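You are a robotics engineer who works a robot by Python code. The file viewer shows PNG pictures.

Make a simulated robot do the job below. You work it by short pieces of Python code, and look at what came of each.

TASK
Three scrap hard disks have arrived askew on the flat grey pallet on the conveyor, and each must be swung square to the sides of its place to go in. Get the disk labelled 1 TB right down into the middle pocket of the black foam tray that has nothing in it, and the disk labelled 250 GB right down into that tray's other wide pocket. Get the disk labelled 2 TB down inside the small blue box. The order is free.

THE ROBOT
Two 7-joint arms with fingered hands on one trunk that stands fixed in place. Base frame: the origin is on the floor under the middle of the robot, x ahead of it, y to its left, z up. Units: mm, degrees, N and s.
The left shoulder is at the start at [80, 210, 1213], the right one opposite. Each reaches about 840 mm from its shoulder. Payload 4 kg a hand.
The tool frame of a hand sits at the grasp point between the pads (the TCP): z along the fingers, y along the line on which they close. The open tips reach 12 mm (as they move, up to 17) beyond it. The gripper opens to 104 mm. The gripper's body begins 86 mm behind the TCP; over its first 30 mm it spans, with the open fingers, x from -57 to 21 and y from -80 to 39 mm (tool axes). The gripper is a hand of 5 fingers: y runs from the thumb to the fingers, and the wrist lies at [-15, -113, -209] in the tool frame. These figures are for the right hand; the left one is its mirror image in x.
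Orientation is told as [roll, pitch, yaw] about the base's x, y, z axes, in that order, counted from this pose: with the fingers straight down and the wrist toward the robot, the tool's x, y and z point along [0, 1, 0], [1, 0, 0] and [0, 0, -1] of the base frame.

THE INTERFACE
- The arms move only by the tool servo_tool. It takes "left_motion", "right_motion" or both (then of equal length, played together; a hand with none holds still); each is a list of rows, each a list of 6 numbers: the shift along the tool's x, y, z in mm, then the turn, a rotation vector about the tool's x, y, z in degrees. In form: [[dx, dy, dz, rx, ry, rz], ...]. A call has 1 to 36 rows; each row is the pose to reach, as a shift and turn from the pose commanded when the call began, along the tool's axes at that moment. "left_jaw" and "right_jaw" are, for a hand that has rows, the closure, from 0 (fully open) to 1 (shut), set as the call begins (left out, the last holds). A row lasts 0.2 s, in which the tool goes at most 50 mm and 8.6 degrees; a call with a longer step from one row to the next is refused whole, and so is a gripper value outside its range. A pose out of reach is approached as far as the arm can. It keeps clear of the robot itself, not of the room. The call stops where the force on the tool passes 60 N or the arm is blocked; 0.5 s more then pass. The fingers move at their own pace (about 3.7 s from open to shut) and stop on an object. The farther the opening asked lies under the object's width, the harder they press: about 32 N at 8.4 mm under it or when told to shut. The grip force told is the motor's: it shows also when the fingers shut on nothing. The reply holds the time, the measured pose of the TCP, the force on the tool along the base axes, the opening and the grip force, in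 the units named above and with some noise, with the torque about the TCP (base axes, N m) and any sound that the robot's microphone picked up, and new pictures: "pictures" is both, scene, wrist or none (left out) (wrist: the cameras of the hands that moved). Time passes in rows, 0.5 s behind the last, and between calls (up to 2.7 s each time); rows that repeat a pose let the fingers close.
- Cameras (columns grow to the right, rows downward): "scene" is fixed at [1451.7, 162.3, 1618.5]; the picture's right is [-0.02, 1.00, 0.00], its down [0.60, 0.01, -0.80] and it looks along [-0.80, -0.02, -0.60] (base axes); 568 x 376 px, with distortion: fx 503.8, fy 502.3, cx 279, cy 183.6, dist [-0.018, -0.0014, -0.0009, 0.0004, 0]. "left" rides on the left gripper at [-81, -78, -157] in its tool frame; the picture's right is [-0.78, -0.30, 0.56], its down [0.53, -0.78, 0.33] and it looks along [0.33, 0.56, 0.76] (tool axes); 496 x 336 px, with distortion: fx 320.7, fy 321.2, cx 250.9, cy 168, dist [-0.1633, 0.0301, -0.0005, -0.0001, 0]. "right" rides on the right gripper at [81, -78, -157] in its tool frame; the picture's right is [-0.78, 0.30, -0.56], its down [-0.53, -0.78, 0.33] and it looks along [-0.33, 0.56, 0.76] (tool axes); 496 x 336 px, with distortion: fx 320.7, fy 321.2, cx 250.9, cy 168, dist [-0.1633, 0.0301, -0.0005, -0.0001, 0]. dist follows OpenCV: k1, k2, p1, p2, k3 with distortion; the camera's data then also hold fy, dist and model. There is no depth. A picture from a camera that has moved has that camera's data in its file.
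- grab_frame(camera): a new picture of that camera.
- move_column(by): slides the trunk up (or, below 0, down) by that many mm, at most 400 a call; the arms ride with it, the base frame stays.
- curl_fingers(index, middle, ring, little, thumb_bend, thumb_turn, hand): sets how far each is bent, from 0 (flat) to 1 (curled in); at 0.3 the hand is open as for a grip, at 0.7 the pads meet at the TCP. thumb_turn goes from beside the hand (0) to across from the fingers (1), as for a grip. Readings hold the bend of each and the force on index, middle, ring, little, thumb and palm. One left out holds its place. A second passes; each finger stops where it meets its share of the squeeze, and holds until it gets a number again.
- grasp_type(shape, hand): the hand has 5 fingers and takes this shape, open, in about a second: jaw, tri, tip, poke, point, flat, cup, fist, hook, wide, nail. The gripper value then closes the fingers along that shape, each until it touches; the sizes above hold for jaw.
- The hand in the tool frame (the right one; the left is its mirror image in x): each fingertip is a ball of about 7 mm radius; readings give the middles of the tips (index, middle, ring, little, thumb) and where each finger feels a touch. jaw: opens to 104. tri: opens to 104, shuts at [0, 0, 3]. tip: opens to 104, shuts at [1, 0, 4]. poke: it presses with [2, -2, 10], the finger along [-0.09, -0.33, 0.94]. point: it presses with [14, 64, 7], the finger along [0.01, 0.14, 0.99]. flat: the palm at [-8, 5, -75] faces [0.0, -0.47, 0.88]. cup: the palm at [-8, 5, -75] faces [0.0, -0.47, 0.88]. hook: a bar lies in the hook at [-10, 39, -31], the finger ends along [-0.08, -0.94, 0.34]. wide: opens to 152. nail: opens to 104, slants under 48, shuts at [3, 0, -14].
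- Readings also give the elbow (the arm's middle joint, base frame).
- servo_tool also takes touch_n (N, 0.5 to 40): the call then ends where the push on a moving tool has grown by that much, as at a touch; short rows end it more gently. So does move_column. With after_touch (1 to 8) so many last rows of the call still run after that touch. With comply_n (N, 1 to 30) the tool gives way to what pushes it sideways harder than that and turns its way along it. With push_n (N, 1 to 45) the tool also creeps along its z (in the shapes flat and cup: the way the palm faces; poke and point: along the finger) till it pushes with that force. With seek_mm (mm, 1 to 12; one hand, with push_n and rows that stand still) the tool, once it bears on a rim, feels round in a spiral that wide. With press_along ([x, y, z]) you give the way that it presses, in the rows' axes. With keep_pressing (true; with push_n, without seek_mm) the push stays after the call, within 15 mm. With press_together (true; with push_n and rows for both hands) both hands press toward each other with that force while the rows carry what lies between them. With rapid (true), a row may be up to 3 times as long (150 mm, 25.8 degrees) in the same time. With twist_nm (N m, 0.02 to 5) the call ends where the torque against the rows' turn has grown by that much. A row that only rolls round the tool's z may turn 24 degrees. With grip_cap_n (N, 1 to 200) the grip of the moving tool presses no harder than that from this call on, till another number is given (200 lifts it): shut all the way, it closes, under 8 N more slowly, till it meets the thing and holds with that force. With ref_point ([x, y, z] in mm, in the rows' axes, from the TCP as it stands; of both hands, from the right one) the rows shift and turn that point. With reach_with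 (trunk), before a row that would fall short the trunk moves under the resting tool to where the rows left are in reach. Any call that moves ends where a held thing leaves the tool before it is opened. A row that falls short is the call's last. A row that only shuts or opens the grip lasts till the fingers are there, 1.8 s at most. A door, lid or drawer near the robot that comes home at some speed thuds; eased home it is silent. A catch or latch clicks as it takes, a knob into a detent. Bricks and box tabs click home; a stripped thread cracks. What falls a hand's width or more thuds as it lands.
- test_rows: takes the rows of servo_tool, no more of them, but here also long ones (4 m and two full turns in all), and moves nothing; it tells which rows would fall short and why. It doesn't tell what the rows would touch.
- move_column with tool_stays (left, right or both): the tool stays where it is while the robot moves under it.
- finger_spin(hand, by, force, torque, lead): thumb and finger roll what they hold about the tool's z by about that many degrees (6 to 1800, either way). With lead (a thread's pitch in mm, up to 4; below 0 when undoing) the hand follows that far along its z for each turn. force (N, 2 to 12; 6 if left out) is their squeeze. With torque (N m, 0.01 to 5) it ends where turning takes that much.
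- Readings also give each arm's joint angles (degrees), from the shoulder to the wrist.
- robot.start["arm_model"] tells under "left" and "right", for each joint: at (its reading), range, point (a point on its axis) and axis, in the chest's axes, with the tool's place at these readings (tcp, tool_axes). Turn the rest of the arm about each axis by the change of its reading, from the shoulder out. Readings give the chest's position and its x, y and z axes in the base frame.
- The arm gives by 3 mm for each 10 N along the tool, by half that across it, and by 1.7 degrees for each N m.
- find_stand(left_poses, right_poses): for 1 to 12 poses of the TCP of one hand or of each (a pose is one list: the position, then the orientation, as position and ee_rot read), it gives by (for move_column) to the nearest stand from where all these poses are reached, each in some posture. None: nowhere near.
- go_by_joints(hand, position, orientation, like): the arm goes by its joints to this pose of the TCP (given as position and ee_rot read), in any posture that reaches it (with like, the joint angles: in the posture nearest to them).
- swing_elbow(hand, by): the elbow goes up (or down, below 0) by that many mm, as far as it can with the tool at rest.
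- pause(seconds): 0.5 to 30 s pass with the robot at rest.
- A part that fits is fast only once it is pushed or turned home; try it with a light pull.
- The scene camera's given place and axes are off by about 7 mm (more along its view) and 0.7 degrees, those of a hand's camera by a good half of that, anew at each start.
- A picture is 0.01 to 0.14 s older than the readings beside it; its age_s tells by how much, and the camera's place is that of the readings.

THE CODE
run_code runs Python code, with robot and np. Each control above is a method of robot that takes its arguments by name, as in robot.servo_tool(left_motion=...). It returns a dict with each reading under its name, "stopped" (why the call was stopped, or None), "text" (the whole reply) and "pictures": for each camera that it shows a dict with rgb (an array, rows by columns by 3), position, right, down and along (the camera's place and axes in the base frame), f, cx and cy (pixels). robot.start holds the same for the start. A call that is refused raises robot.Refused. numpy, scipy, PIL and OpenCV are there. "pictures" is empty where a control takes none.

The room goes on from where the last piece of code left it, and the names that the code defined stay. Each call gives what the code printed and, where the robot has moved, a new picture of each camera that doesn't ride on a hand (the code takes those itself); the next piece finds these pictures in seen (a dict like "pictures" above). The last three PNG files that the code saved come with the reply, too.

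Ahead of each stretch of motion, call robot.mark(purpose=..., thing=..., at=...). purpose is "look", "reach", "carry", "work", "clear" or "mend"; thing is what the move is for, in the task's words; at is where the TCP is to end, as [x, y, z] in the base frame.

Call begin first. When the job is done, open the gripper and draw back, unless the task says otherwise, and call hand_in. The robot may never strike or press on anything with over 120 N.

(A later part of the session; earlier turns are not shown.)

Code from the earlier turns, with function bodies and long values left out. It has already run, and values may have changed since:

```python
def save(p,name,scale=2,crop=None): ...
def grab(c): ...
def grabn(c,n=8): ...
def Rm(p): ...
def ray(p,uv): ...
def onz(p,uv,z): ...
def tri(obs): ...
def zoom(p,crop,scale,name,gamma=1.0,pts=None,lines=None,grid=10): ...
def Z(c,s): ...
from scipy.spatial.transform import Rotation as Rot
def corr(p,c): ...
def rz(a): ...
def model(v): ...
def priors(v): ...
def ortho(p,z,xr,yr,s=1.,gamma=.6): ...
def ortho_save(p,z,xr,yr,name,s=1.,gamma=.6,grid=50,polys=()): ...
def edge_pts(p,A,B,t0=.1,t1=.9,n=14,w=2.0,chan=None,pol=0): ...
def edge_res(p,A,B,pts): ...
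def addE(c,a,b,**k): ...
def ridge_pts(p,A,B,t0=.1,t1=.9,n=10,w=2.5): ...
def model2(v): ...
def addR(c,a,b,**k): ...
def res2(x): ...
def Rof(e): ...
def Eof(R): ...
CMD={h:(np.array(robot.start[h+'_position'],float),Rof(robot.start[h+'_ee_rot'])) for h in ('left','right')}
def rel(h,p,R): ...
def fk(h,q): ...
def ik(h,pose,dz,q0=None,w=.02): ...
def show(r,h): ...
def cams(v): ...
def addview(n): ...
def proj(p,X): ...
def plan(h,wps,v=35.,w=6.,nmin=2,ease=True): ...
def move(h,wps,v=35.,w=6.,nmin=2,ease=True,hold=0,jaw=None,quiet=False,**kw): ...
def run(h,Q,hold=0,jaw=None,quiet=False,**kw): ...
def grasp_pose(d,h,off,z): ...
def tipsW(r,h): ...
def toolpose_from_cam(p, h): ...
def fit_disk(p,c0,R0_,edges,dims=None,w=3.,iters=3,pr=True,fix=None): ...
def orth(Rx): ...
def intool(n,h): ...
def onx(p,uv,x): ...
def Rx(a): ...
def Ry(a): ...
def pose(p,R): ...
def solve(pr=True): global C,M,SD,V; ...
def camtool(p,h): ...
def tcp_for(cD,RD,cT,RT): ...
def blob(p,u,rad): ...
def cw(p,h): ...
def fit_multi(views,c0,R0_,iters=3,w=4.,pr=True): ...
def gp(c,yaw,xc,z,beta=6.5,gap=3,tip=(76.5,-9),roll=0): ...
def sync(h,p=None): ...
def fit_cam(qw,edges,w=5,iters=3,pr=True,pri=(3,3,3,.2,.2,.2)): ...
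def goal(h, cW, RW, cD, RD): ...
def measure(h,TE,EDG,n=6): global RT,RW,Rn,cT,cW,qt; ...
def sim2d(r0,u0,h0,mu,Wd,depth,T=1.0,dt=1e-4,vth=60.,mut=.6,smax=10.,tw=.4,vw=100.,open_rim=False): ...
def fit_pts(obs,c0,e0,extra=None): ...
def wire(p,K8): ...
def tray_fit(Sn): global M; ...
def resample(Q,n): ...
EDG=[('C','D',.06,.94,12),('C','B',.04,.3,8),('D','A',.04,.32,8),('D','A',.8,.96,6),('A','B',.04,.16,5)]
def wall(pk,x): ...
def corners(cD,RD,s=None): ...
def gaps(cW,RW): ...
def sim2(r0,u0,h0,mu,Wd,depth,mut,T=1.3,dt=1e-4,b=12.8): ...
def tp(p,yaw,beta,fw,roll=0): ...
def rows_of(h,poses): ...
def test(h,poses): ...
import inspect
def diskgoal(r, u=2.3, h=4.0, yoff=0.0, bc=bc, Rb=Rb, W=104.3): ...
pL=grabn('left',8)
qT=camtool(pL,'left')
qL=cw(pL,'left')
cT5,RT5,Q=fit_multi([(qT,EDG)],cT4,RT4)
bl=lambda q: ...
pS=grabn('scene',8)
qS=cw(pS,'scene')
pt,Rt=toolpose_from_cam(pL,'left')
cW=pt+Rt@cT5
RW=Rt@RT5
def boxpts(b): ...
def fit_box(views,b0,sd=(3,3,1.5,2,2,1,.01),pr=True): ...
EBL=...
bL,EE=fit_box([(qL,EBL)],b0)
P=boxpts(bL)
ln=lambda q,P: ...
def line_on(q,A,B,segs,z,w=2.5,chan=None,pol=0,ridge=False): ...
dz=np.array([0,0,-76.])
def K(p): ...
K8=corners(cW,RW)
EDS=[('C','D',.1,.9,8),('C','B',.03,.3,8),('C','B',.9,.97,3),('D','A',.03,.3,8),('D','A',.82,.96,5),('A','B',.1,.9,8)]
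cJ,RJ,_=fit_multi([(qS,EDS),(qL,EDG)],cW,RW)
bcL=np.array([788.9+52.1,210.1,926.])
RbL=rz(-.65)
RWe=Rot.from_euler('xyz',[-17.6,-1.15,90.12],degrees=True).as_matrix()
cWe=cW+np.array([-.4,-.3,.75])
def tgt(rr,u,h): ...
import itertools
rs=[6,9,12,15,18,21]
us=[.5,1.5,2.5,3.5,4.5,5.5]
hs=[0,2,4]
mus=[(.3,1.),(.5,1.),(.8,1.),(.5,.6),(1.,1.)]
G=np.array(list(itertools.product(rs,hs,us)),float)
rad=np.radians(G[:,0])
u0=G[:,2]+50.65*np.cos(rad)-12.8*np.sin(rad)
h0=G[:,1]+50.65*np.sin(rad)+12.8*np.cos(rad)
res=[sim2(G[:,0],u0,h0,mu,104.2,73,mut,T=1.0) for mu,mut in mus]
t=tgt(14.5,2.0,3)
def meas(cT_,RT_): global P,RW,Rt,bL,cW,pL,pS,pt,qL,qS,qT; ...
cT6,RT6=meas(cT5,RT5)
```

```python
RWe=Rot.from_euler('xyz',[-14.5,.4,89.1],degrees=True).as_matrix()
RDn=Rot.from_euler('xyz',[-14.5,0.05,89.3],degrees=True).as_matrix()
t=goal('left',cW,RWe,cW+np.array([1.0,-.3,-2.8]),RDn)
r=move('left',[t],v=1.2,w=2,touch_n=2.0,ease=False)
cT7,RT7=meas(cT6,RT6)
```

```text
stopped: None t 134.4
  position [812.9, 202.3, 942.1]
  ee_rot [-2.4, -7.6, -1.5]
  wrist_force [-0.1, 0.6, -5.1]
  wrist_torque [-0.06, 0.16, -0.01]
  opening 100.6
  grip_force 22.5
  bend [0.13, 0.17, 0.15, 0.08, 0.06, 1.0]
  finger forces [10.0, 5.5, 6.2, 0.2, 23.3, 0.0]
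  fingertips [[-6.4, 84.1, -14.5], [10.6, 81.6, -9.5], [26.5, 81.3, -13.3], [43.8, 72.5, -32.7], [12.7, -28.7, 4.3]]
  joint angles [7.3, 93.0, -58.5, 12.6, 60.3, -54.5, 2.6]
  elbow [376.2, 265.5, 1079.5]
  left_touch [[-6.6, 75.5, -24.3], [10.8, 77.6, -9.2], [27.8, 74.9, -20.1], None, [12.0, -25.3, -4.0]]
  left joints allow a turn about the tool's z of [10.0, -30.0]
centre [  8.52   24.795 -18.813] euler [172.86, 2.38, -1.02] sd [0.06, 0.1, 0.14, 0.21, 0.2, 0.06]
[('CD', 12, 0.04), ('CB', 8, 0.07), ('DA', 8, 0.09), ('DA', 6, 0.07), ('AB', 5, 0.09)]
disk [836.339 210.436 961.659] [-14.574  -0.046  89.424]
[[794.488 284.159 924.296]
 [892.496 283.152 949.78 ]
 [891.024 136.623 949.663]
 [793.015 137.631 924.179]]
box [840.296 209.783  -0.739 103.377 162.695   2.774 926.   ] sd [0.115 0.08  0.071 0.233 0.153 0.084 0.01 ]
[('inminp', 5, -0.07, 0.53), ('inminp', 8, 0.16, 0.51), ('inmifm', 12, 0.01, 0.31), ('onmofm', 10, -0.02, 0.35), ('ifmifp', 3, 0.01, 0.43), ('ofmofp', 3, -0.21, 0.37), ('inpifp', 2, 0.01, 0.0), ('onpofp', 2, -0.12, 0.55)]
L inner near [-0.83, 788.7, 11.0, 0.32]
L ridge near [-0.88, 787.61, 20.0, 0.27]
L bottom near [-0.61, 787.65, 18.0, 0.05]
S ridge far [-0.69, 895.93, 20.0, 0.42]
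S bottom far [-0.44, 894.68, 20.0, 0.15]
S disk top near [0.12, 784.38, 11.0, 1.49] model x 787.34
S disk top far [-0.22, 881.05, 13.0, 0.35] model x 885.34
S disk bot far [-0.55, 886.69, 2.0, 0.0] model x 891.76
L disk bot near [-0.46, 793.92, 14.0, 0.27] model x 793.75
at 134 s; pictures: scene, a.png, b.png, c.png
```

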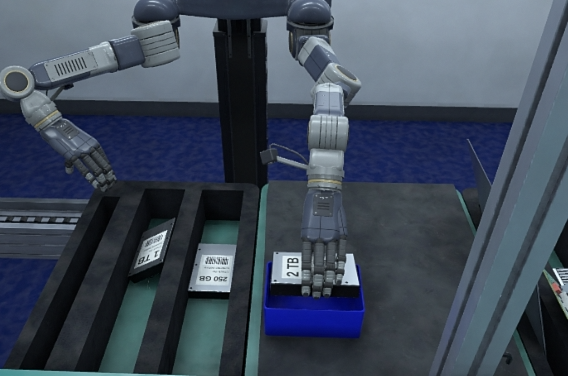

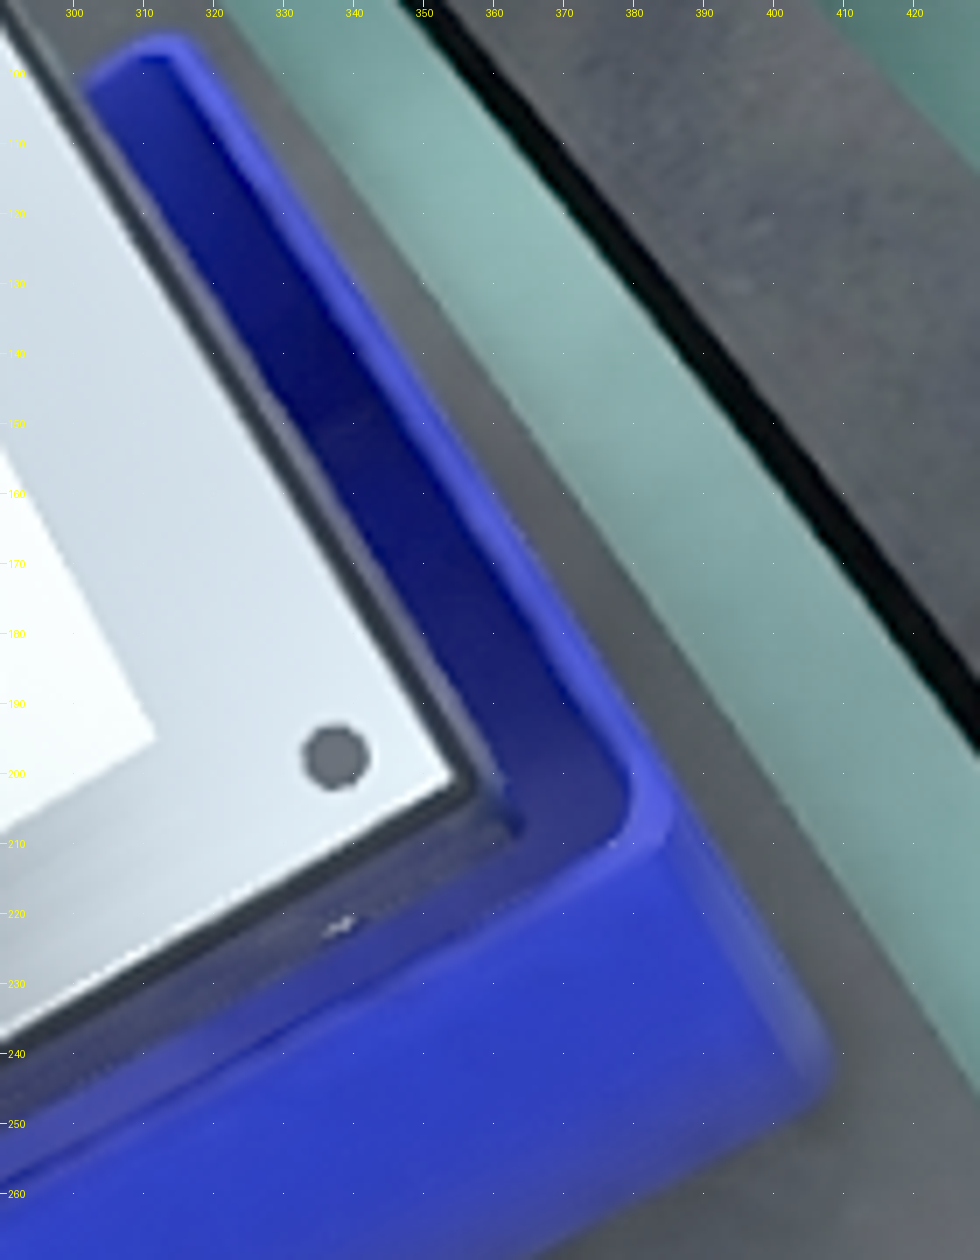

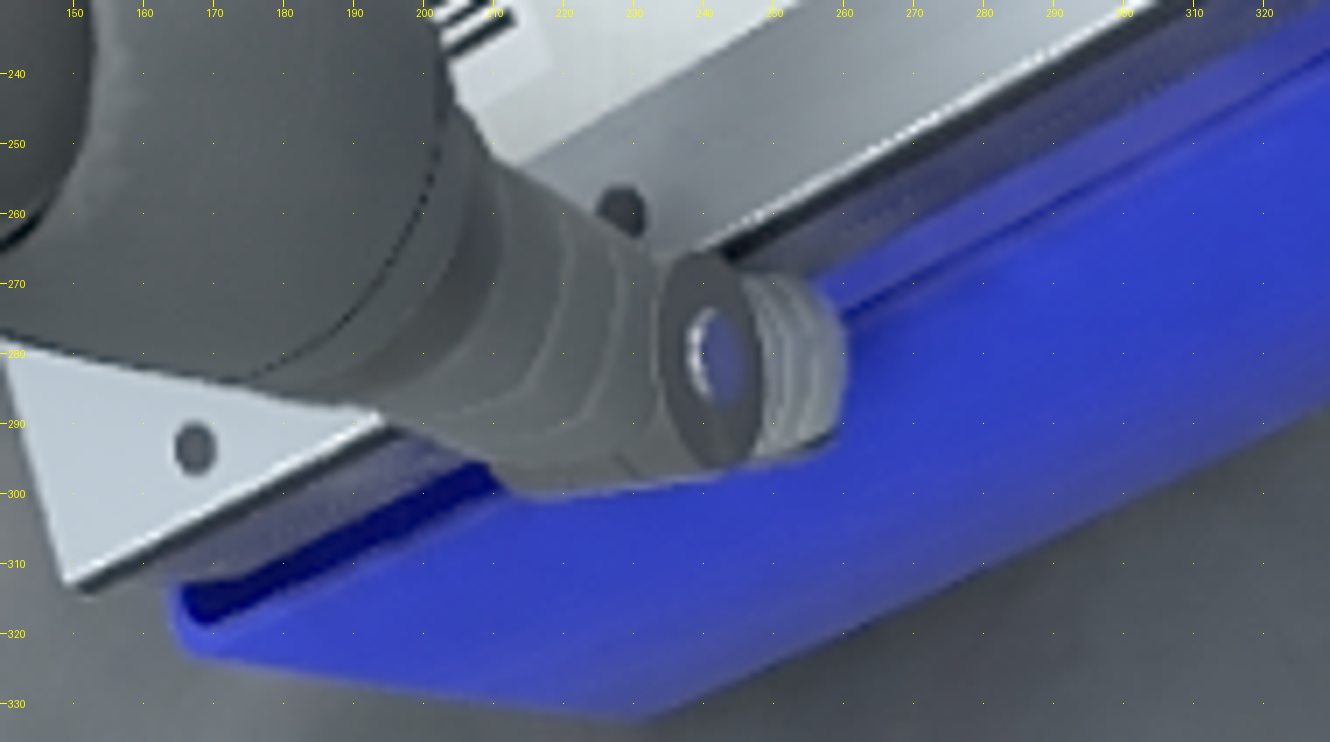

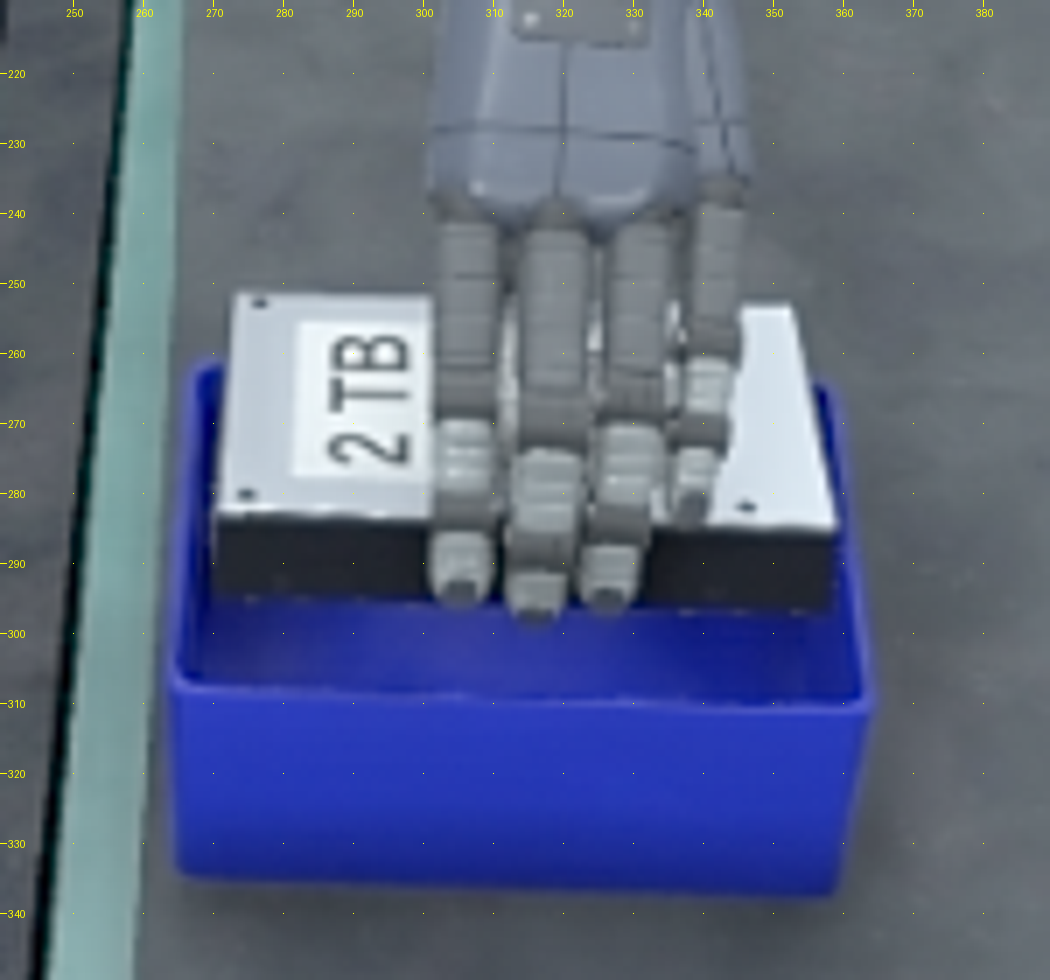

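```python
p0,R0c=CMD['left'];e0=Eof(R0c)
t=list(p0+[-1.6,-.3,-.5])+list(np.array(e0)+[0,0,-.15])
r=move('left',[t],v=1.2,w=2,touch_n=2.0,ease=False)
cT8,RT8=meas(cT7,RT7)
```

```text
stopped: None t 135.1
  position [813.3, 201.3, 941.6]
  ee_rot [-2.4, -7.6, -1.7]
  wrist_force [-0.4, -0.1, -5.3]
  wrist_torque [-0.01, 0.13, 0.01]
  opening 100.6
  grip_force 22.5
  bend [0.13, 0.17, 0.15, 0.08, 0.06, 1.0]
  finger forces [9.9, 5.6, 6.3, 0.1, 23.5, 0.0]
  fingertips [[-6.4, 84.1, -14.5], [10.6, 81.6, -9.5], [26.5, 81.3, -13.3], [43.8, 72.5, -32.7], [12.7, -28.7, 4.3]]
  joint angles [7.9, 92.6, -58.7, 14.0, 60.0, -54.8, 3.2]
  elbow [377.4, 266.6, 1076.3]
  left_touch [[-7.0, 74.5, -24.6], [11.9, 76.9, -8.8], [27.7, 74.8, -21.0], None, [12.4, -25.6, -3.5]]
  left joints allow a turn about the tool's z of [10.0, -30.0]
centre [  8.478  24.825 -18.744] euler [172.77, 2.5, -1.1] sd [0.06, 0.1, 0.14, 0.21, 0.21, 0.07]
[('CD', 12, 0.06), ('CB', 8, 0.06), ('DA', 8, 0.11), ('DA', 6, 0.06), ('AB', 5, 0.07)]
disk [834.26  210.752 963.355] [-14.82   -0.171  89.488]
[[792.488 284.509 925.968]
 [890.386 283.556 951.874]
 [889.078 137.026 951.438]
 [791.18  137.979 925.533]]
box [841.476 210.167  -0.628 105.139 164.959   2.741 926.   ] sd [0.087 0.105 0.059 0.203 0.223 0.061 0.01 ]
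[('inminp', 5, -0.07, 0.64), ('inminp', 6, 0.23, 0.43), ('inmifm', 12, -0.01, 0.08), ('onmofm', 10, 0.01, 0.09), ('ifmifp', 3, -0.21, 0.5), ('ofmofp', 3, -0.01, 0.16), ('inpifp', 1, -1.0, 0.0), ('onpofp', 2, 0.34, 0.35)]
L inner near [-0.69, 789.04, 11.0, 0.42]
L ridge near [-0.73, 787.72, 20.0, 0.51]
L bottom near [-0.62, 787.8, 18.0, 0.05]
S ridge far [-0.7, 895.89, 20.0, 0.4]
S bottom far [-0.43, 894.68, 20.0, 0.15]
S disk top near [0.16, 784.2, 11.0, 0.18] model x 785.31
S disk top far [-0.19, 881.75, 13.0, 0.31] model x 883.21
S disk bot far [-0.01, 886.33, 13.0, 0.45] model x 889.73
L disk bot near [-0.46, 791.99, 14.0, 0.26] model x 791.83
at 135 s; pictures: scene, a.png, b.png, c.png
```

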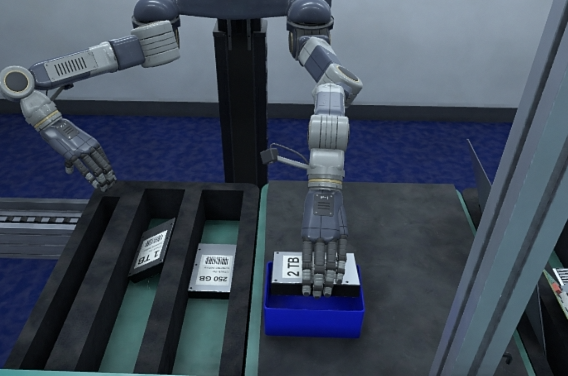

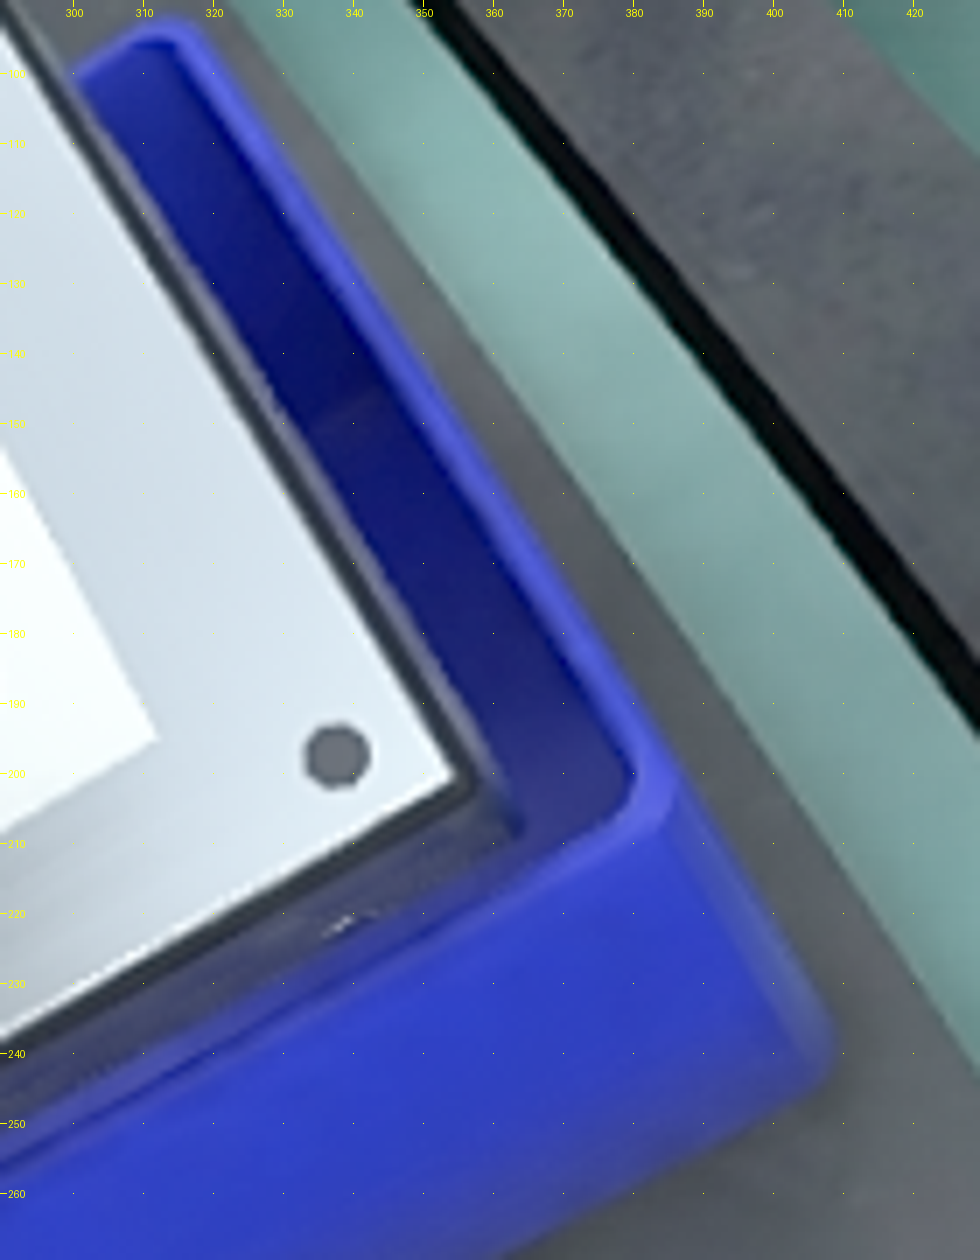

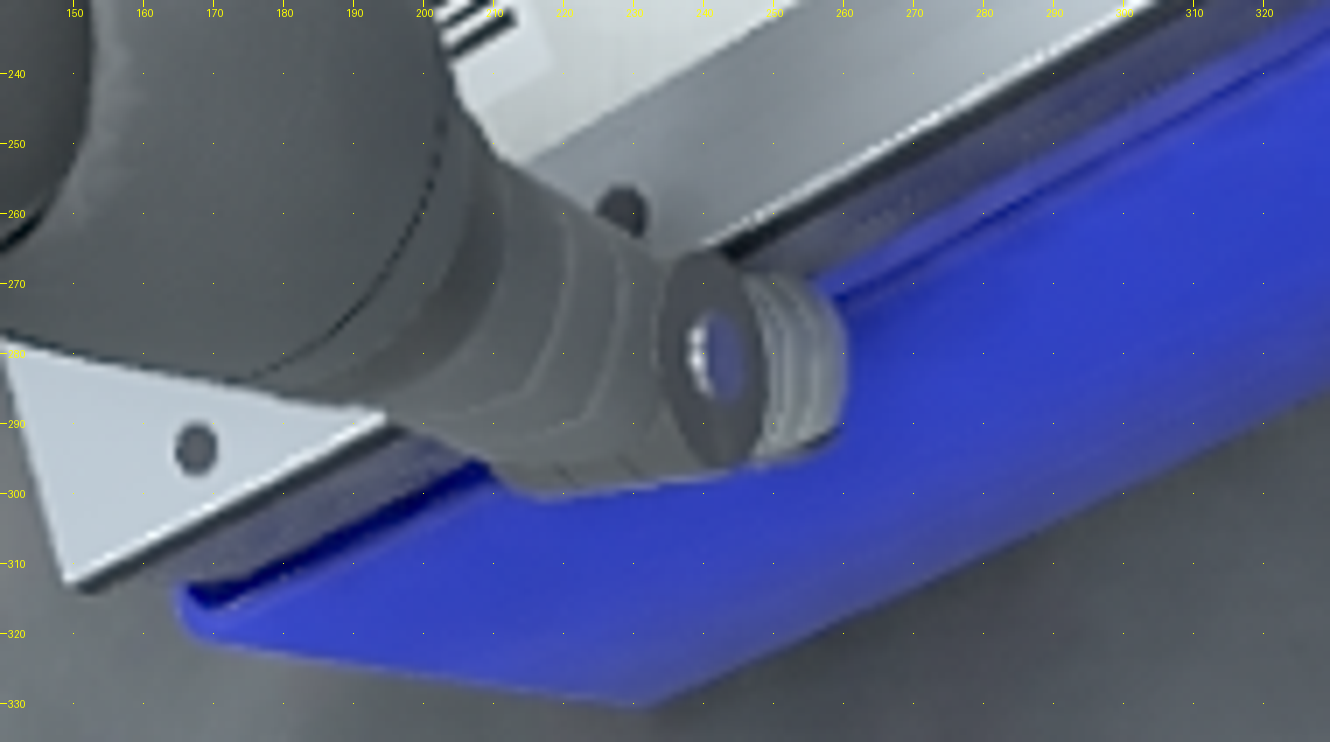

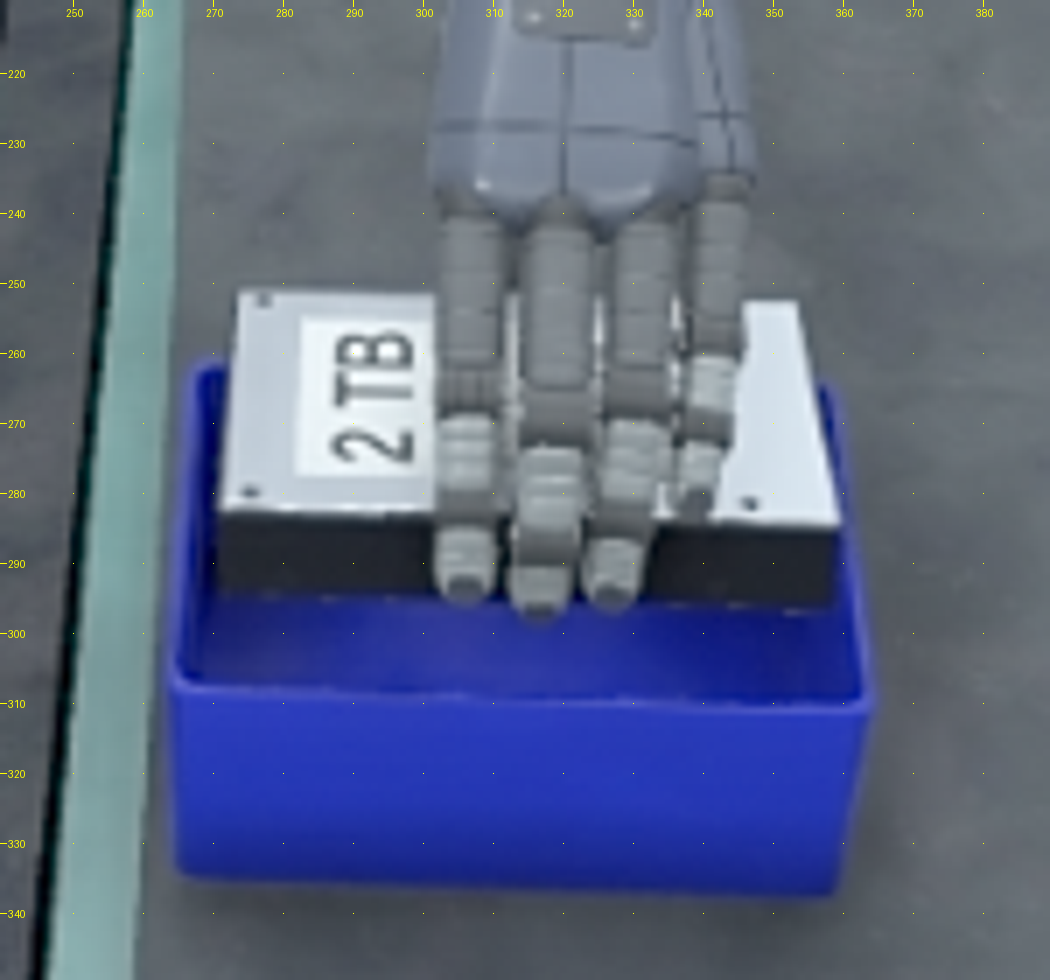

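```python
p0,R0c=CMD['left'];t=list(p0)+list(Eof(R0c))
robot.mark(purpose='clear',thing='disk labelled 2 TB',at=[float(x) for x in p0])
r=run('left',[t],hold=2,jaw=0.)
print([l for l in r['text'].split('\n') if 'sound' in l or 'heard' in l])
pL=grabn('left',6);qL=cw(pL,'left');pS=grabn('scene',6);qS=cw(pS,'scene')
zoom(pL,(0,0,496,336),2.5,'a.png',.7,grid=50)
zoom(pS,(240,210,390,350),7,'b.png',.6,grid=10)
```

```text
stopped: None t 136.8
  position [811.1, 201.8, 941.9]
  ee_rot [-2.4, -7.7, -2.1]
  wrist_force [-0.3, 0.7, 0.3]
  wrist_torque [0.0, -0.02, -0.01]
  opening 152.1
  grip_force 0.1
  bend [0.14, 0.16, 0.13, 0.0, 0.0, 1.0]
  finger forces [0.0, 0.0, 0.0, 0.1, 0.0, 0.1]
  fingertips [[-6.1, 82.9, -14.5], [10.9, 82.8, -14.3], [27.2, 84.4, -17.3], [46.3, 76.6, -38.4], [0.8, -82.7, -15.4]]
  joint angles [7.5, 92.8, -58.3, 12.9, 60.5, -54.7, 2.0]
  elbow [377.3, 267.6, 1077.2]
  left_mean force [-0.05, -0.08, -1.25]
  right_mean force [0.02, 0.03, 0.02]
  left joints allow a turn about the tool's z of [10.0, -30.0]
[]
at 137 s; pictures: scene, a.png, b.png
```

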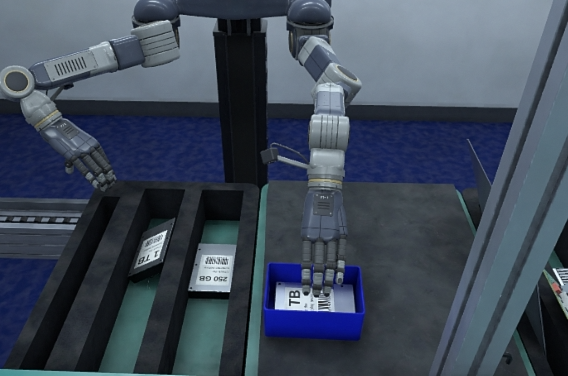

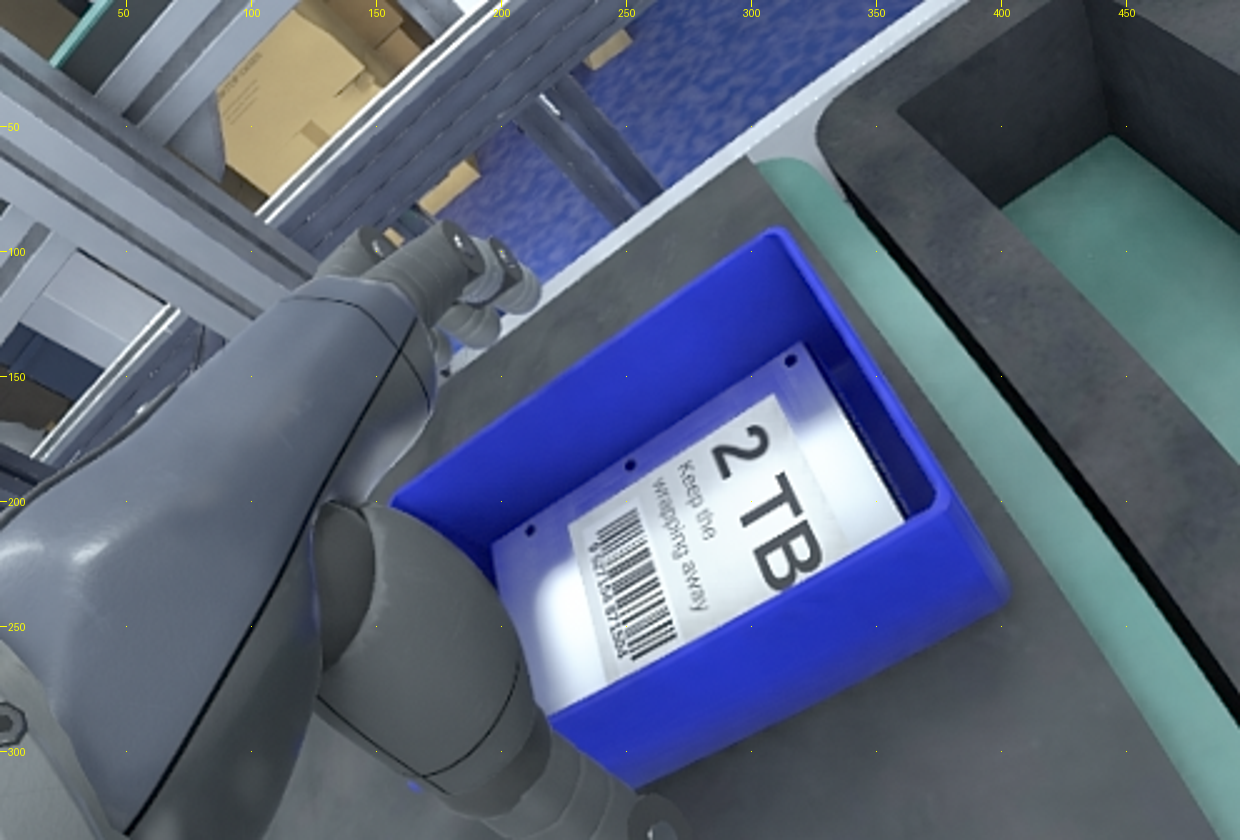

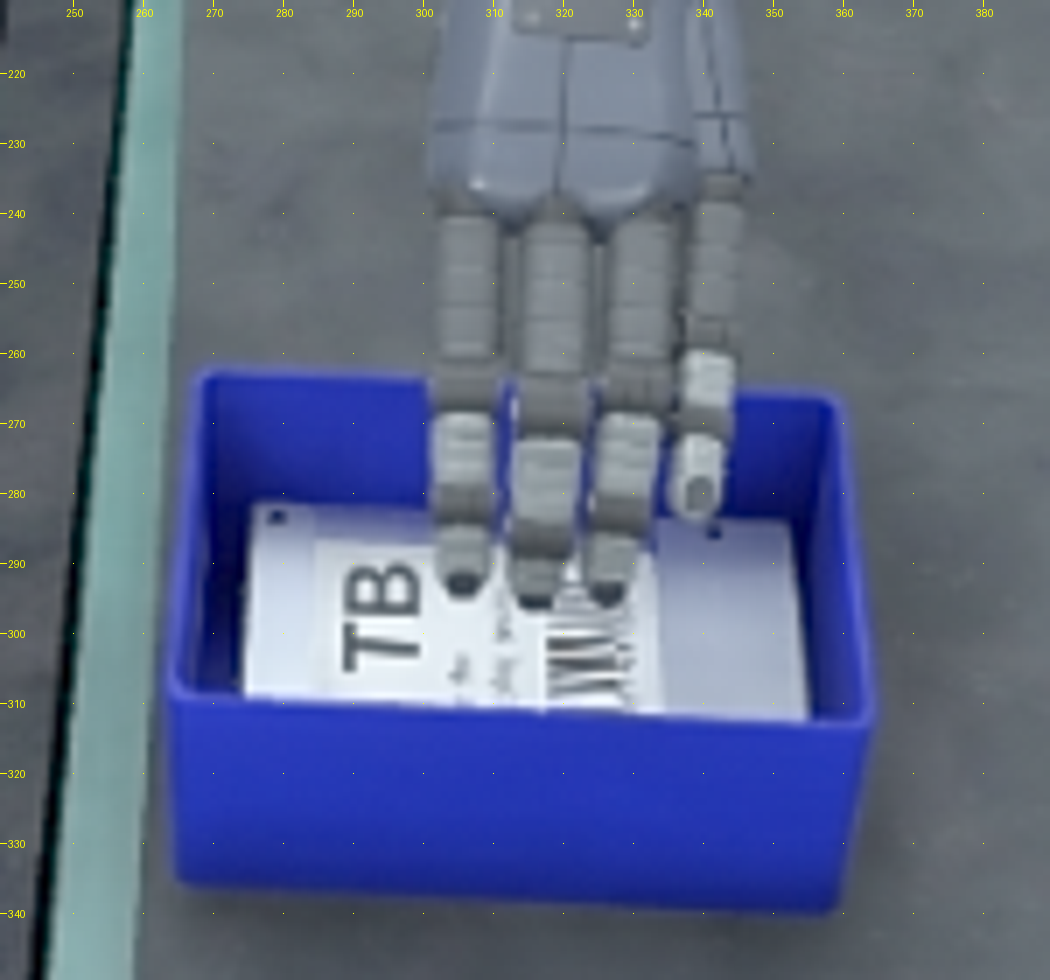

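```python
c0=np.array([845.,211,878.5]);R0d=rz(88.5)
cF,RF,_=fit_multi([(qL,[('C','D',.35,.94,8),('D','A',.05,.95,12),('A','B',.05,.3,4)]),(qS,[('C','D',.08,.55,6),('C','B',.03,.3,6),('C','B',.87,.97,3),('A','B',.45,.92,6)])],c0,R0d)
print(corners(cF,RF))
bF,_=fit_box([(qL,[('inm','inp',.04,.6,8),('inm','ifm',.08,.92,12),('onm','ofm',.3,.92,10),('ofm','ofp',.05,.9,10)])],np.array([845,210.1,-1.4,104.2,163.8,2.8,926.]))
p0,R0c=CMD['left'];e0=list(Eof(R0c))
wps=[[p0[0]-15,p0[1]+3,p0[2]+40,-2,-11,0],[720,235,1020,-1,-8,-3],[600,280,1020,0,-5,-10]]
tt=test('left',wps);print(tt)
if 'every row is in reach' in tt:
    robot.mark(purpose='clear',thing='disk labelled 2 TB',at=[600,280,1020])
    r=move('left',wps,v=35,w=6)
pS=grabn('scene',8);qS=cw(pS,'scene');pR=grabn('right',6);pL=grabn('left',6)
zoom(pS,(0,0,568,376),2.2,'a.png',.8,grid=0)
zoom(robot.start['pictures']['scene'],(0,0,568,376),2.2,'b.png',.8,grid=0)
zoom(pL,(0,0,496,336),2.2,'c.png',.7,grid=0)
```

```text
centre [845.131 213.985 880.719] euler [2.46, 3.47, 89.32] sd [7.99, 0.2, 1.66, 0.54, 4.93, 0.59]
[('CD', 6, 0.03), ('CD', 4, 0.1), ('AB', 3, 0.08)]
[[795.409 287.838 878.449]
 [896.58  286.381 874.113]
 [894.854 140.132 882.989]
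 [793.683 141.589 887.324]
 [794.297 286.308 853.019]
 [895.468 284.851 848.684]
 [893.742 138.602 857.559]
 [792.571 140.059 861.894]]
box [844.365 210.461  -1.465 103.671 163.724   3.27  926.   ] sd [0.077 0.951 0.06  0.14  1.901 0.09  0.01 ]
[('inminp', 7, 0.0, 0.1), ('inmifm', 12, 0.01, 0.14), ('onmofm', 10, -0.01, 0.33), ('ofmofp', 10, -0.0, 0.1)]
every row is in reach
left fingertips at the last pose, as now bent (base frame): [[678.0, 261.0, 1043.0], [681.0, 278.0, 1042.0], [685.0, 293.0, 1045.0], [679.0, 313.0, 1066.0], [517.0, 296.0, 1028.0]]
stopped: None t 139.9
  position [598.8, 281.6, 1021.9]
  ee_rot [0.3, -5.3, -9.7]
  wrist_force [-0.5, 0.1, -0.2]
  wrist_torque [-0.01, 0.01, 0.01]
  opening 152.1
  grip_force 0.0
  bend [0.14, 0.16, 0.13, 0.0, 0.0, 1.0]
  finger forces [0.0, 0.0, 0.1, 0.0, 0.0, 0.0]
  fingertips [[-6.1, 82.9, -14.5], [10.9, 82.8, -14.3], [27.2, 84.4, -17.3], [46.3, 76.6, -38.4], [0.1, -83.0, -15.2]]
  joint angles [50.5, 87.9, -55.4, 82.0, 69.2, -82.9, 15.3]
  elbow [256.0, 449.2, 1050.4]
  left joints allow a turn about the tool's z of [90.0, -100.0]
at 140 s; pictures: scene, a.png, b.png, c.png
```

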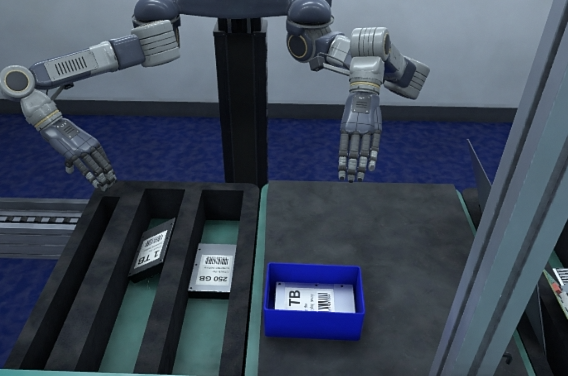

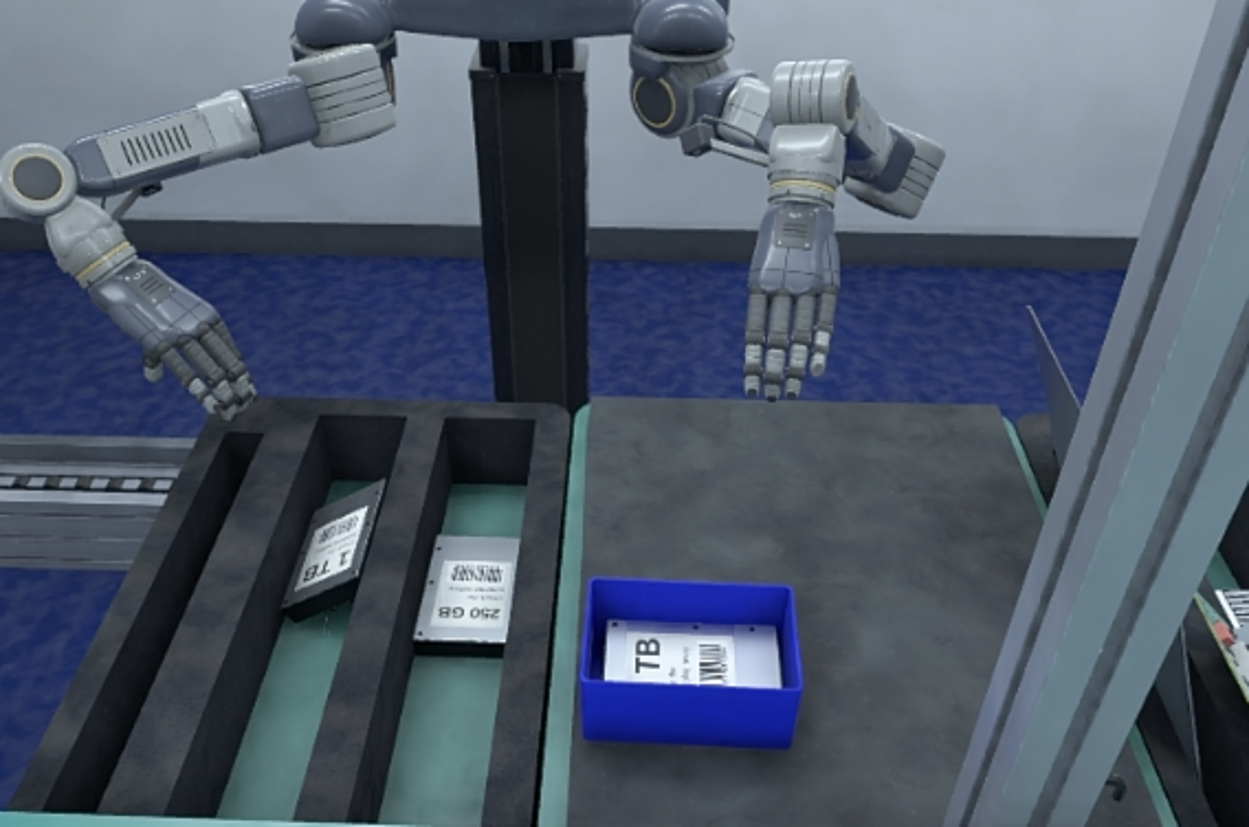

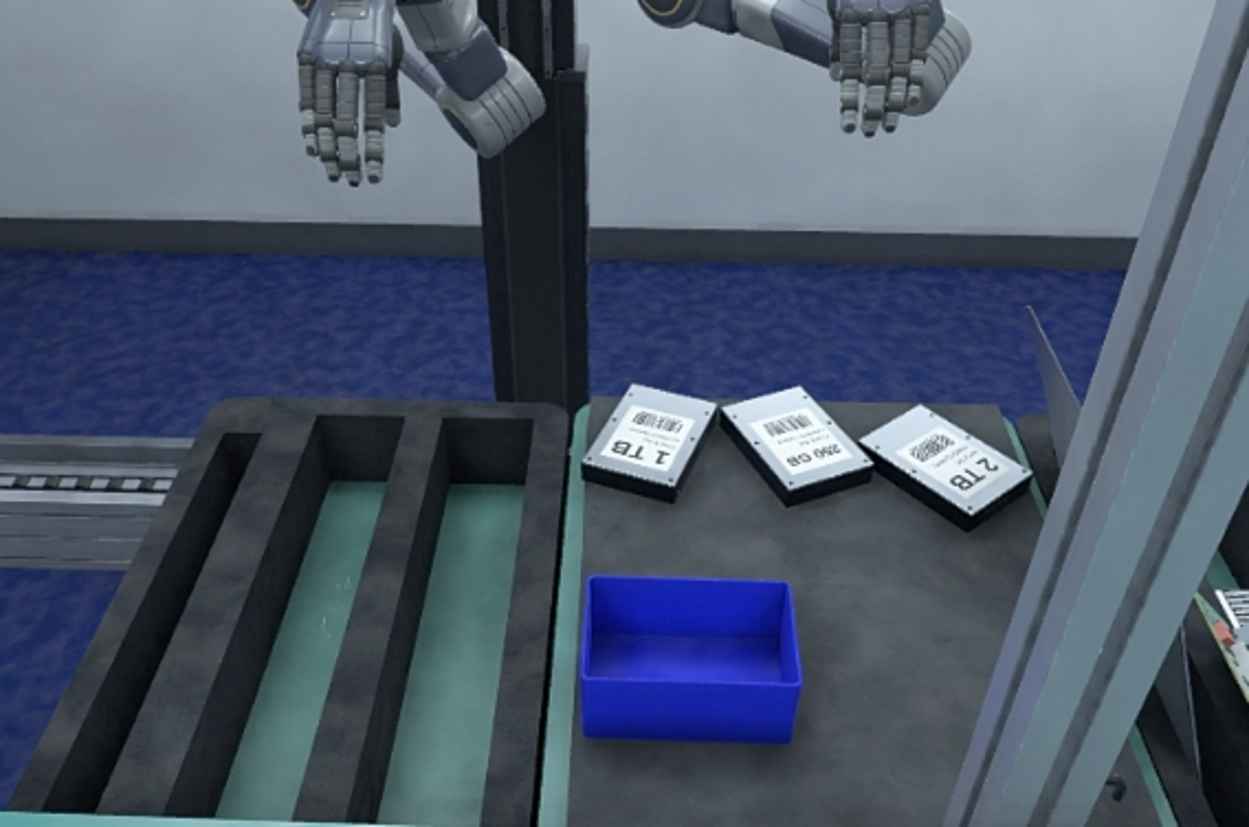

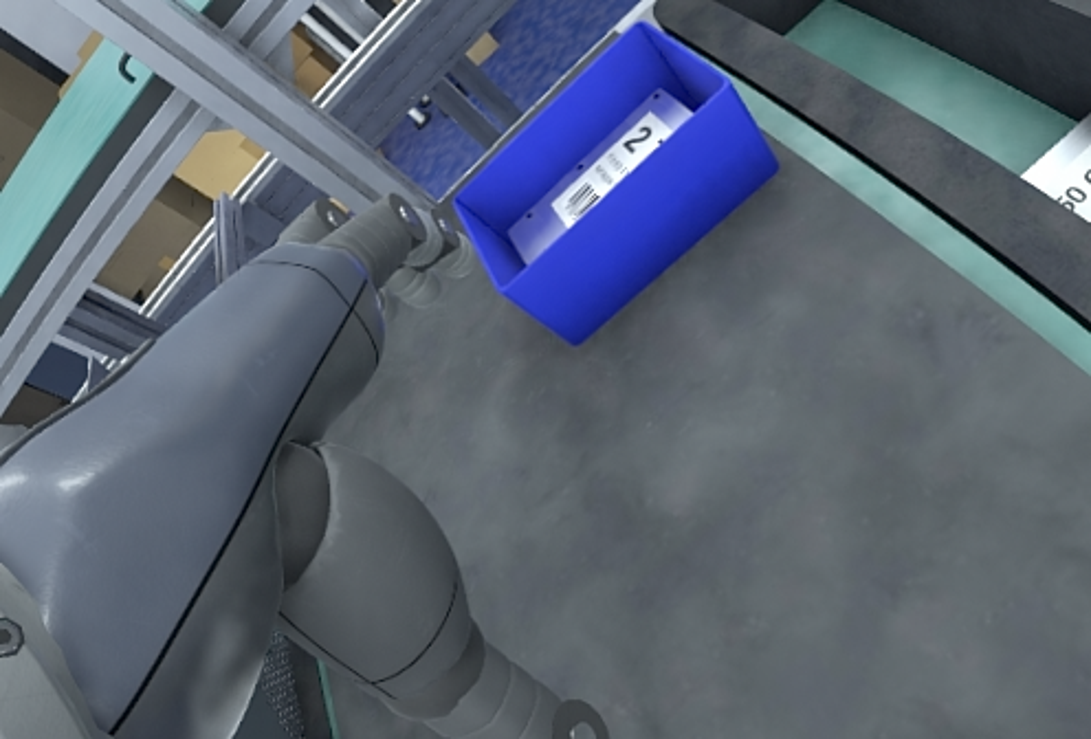

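```python
qL=cw(pL,'left')
c0=np.array([844.6,214,879.5]);R0d=rz(88.6)
zoom(pS,(240,230,390,350),7,'a.png',.7,grid=0,lines=wire(qS,corners(c0,R0d))[:4])
zoom(pL,(195,0,365,165),6,'b.png',.7,grid=0,lines=wire(qL,corners(c0,R0d))[:4])
zoom(pS,(100,180,260,320),7,'c.png',.6,grid=0)
```

```text
at 140 s; pictures: a.png, b.png, c.png
```

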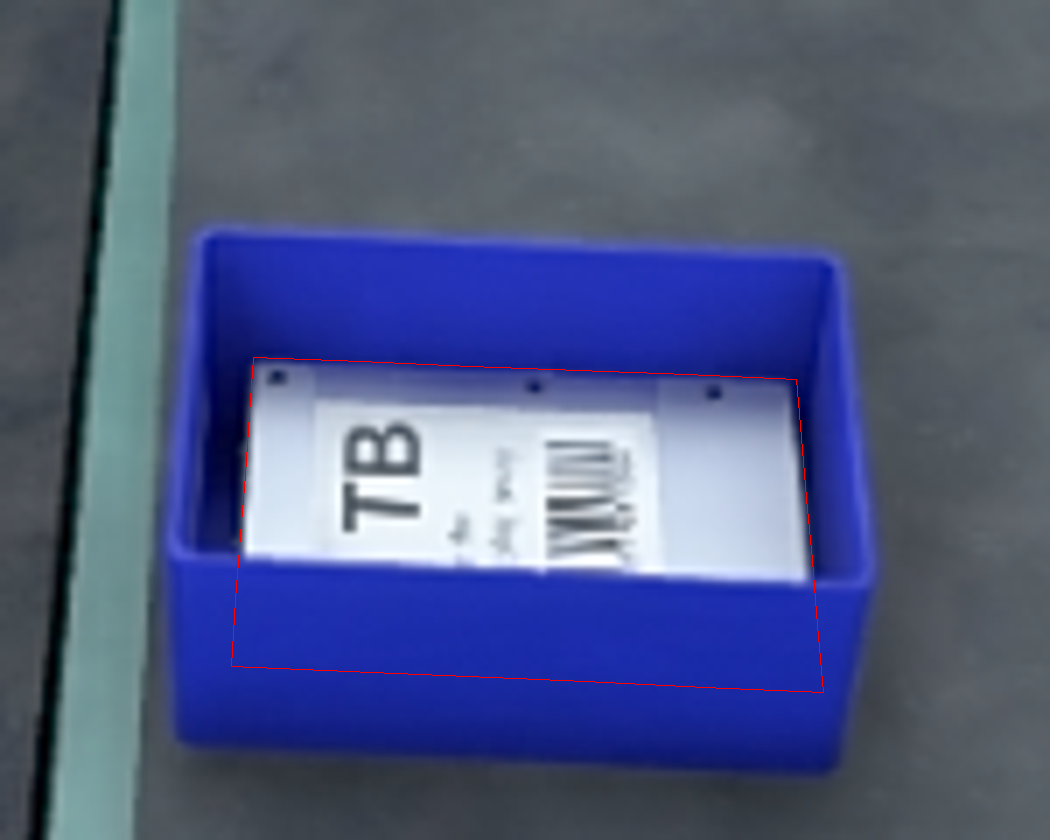

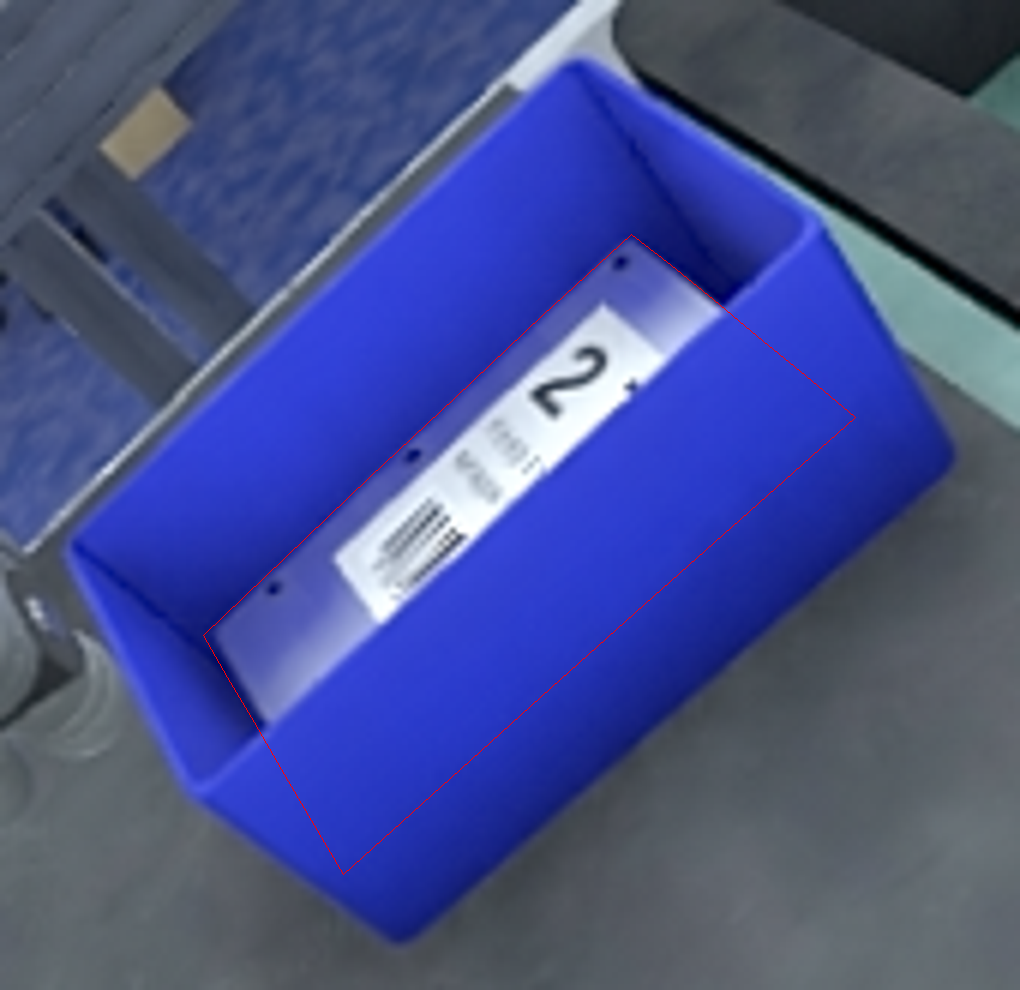

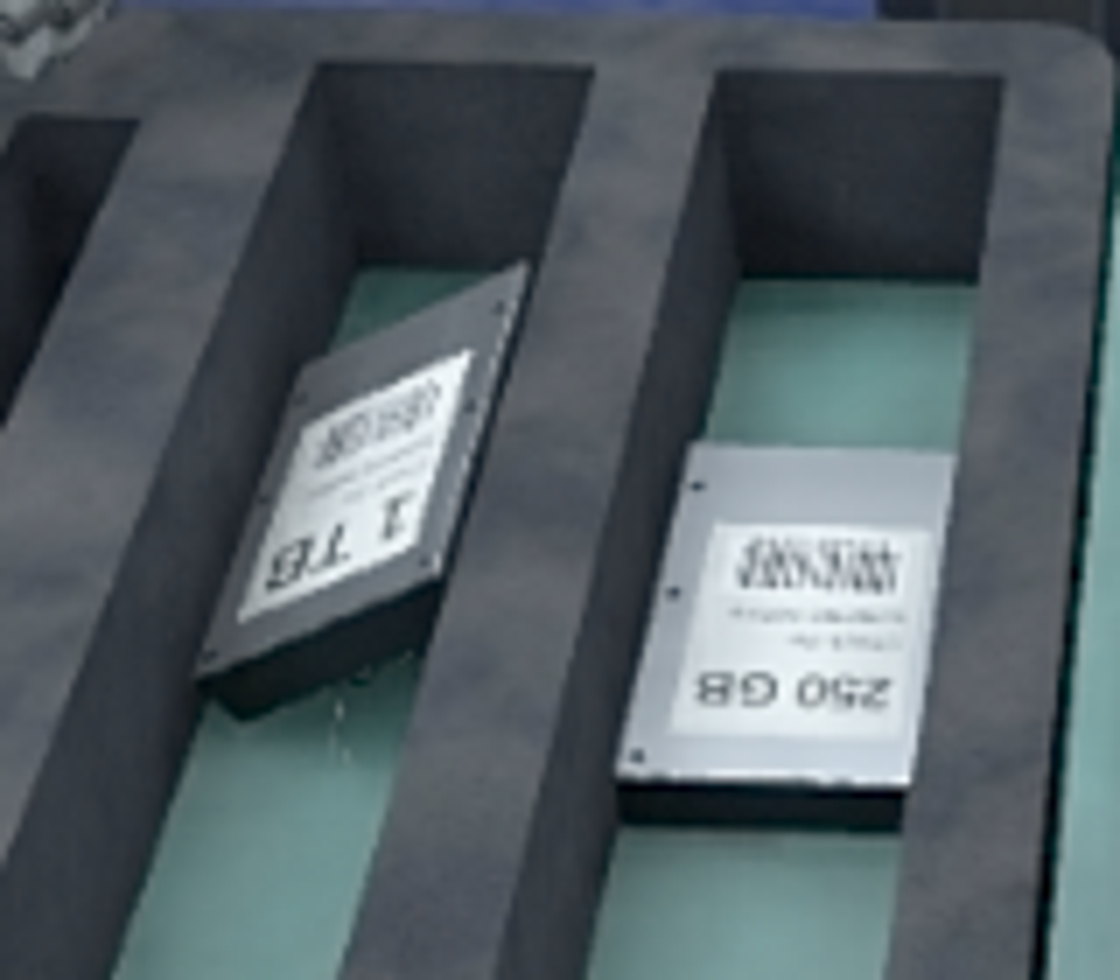

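Request:
hand_in()

```text
Handed in.
```

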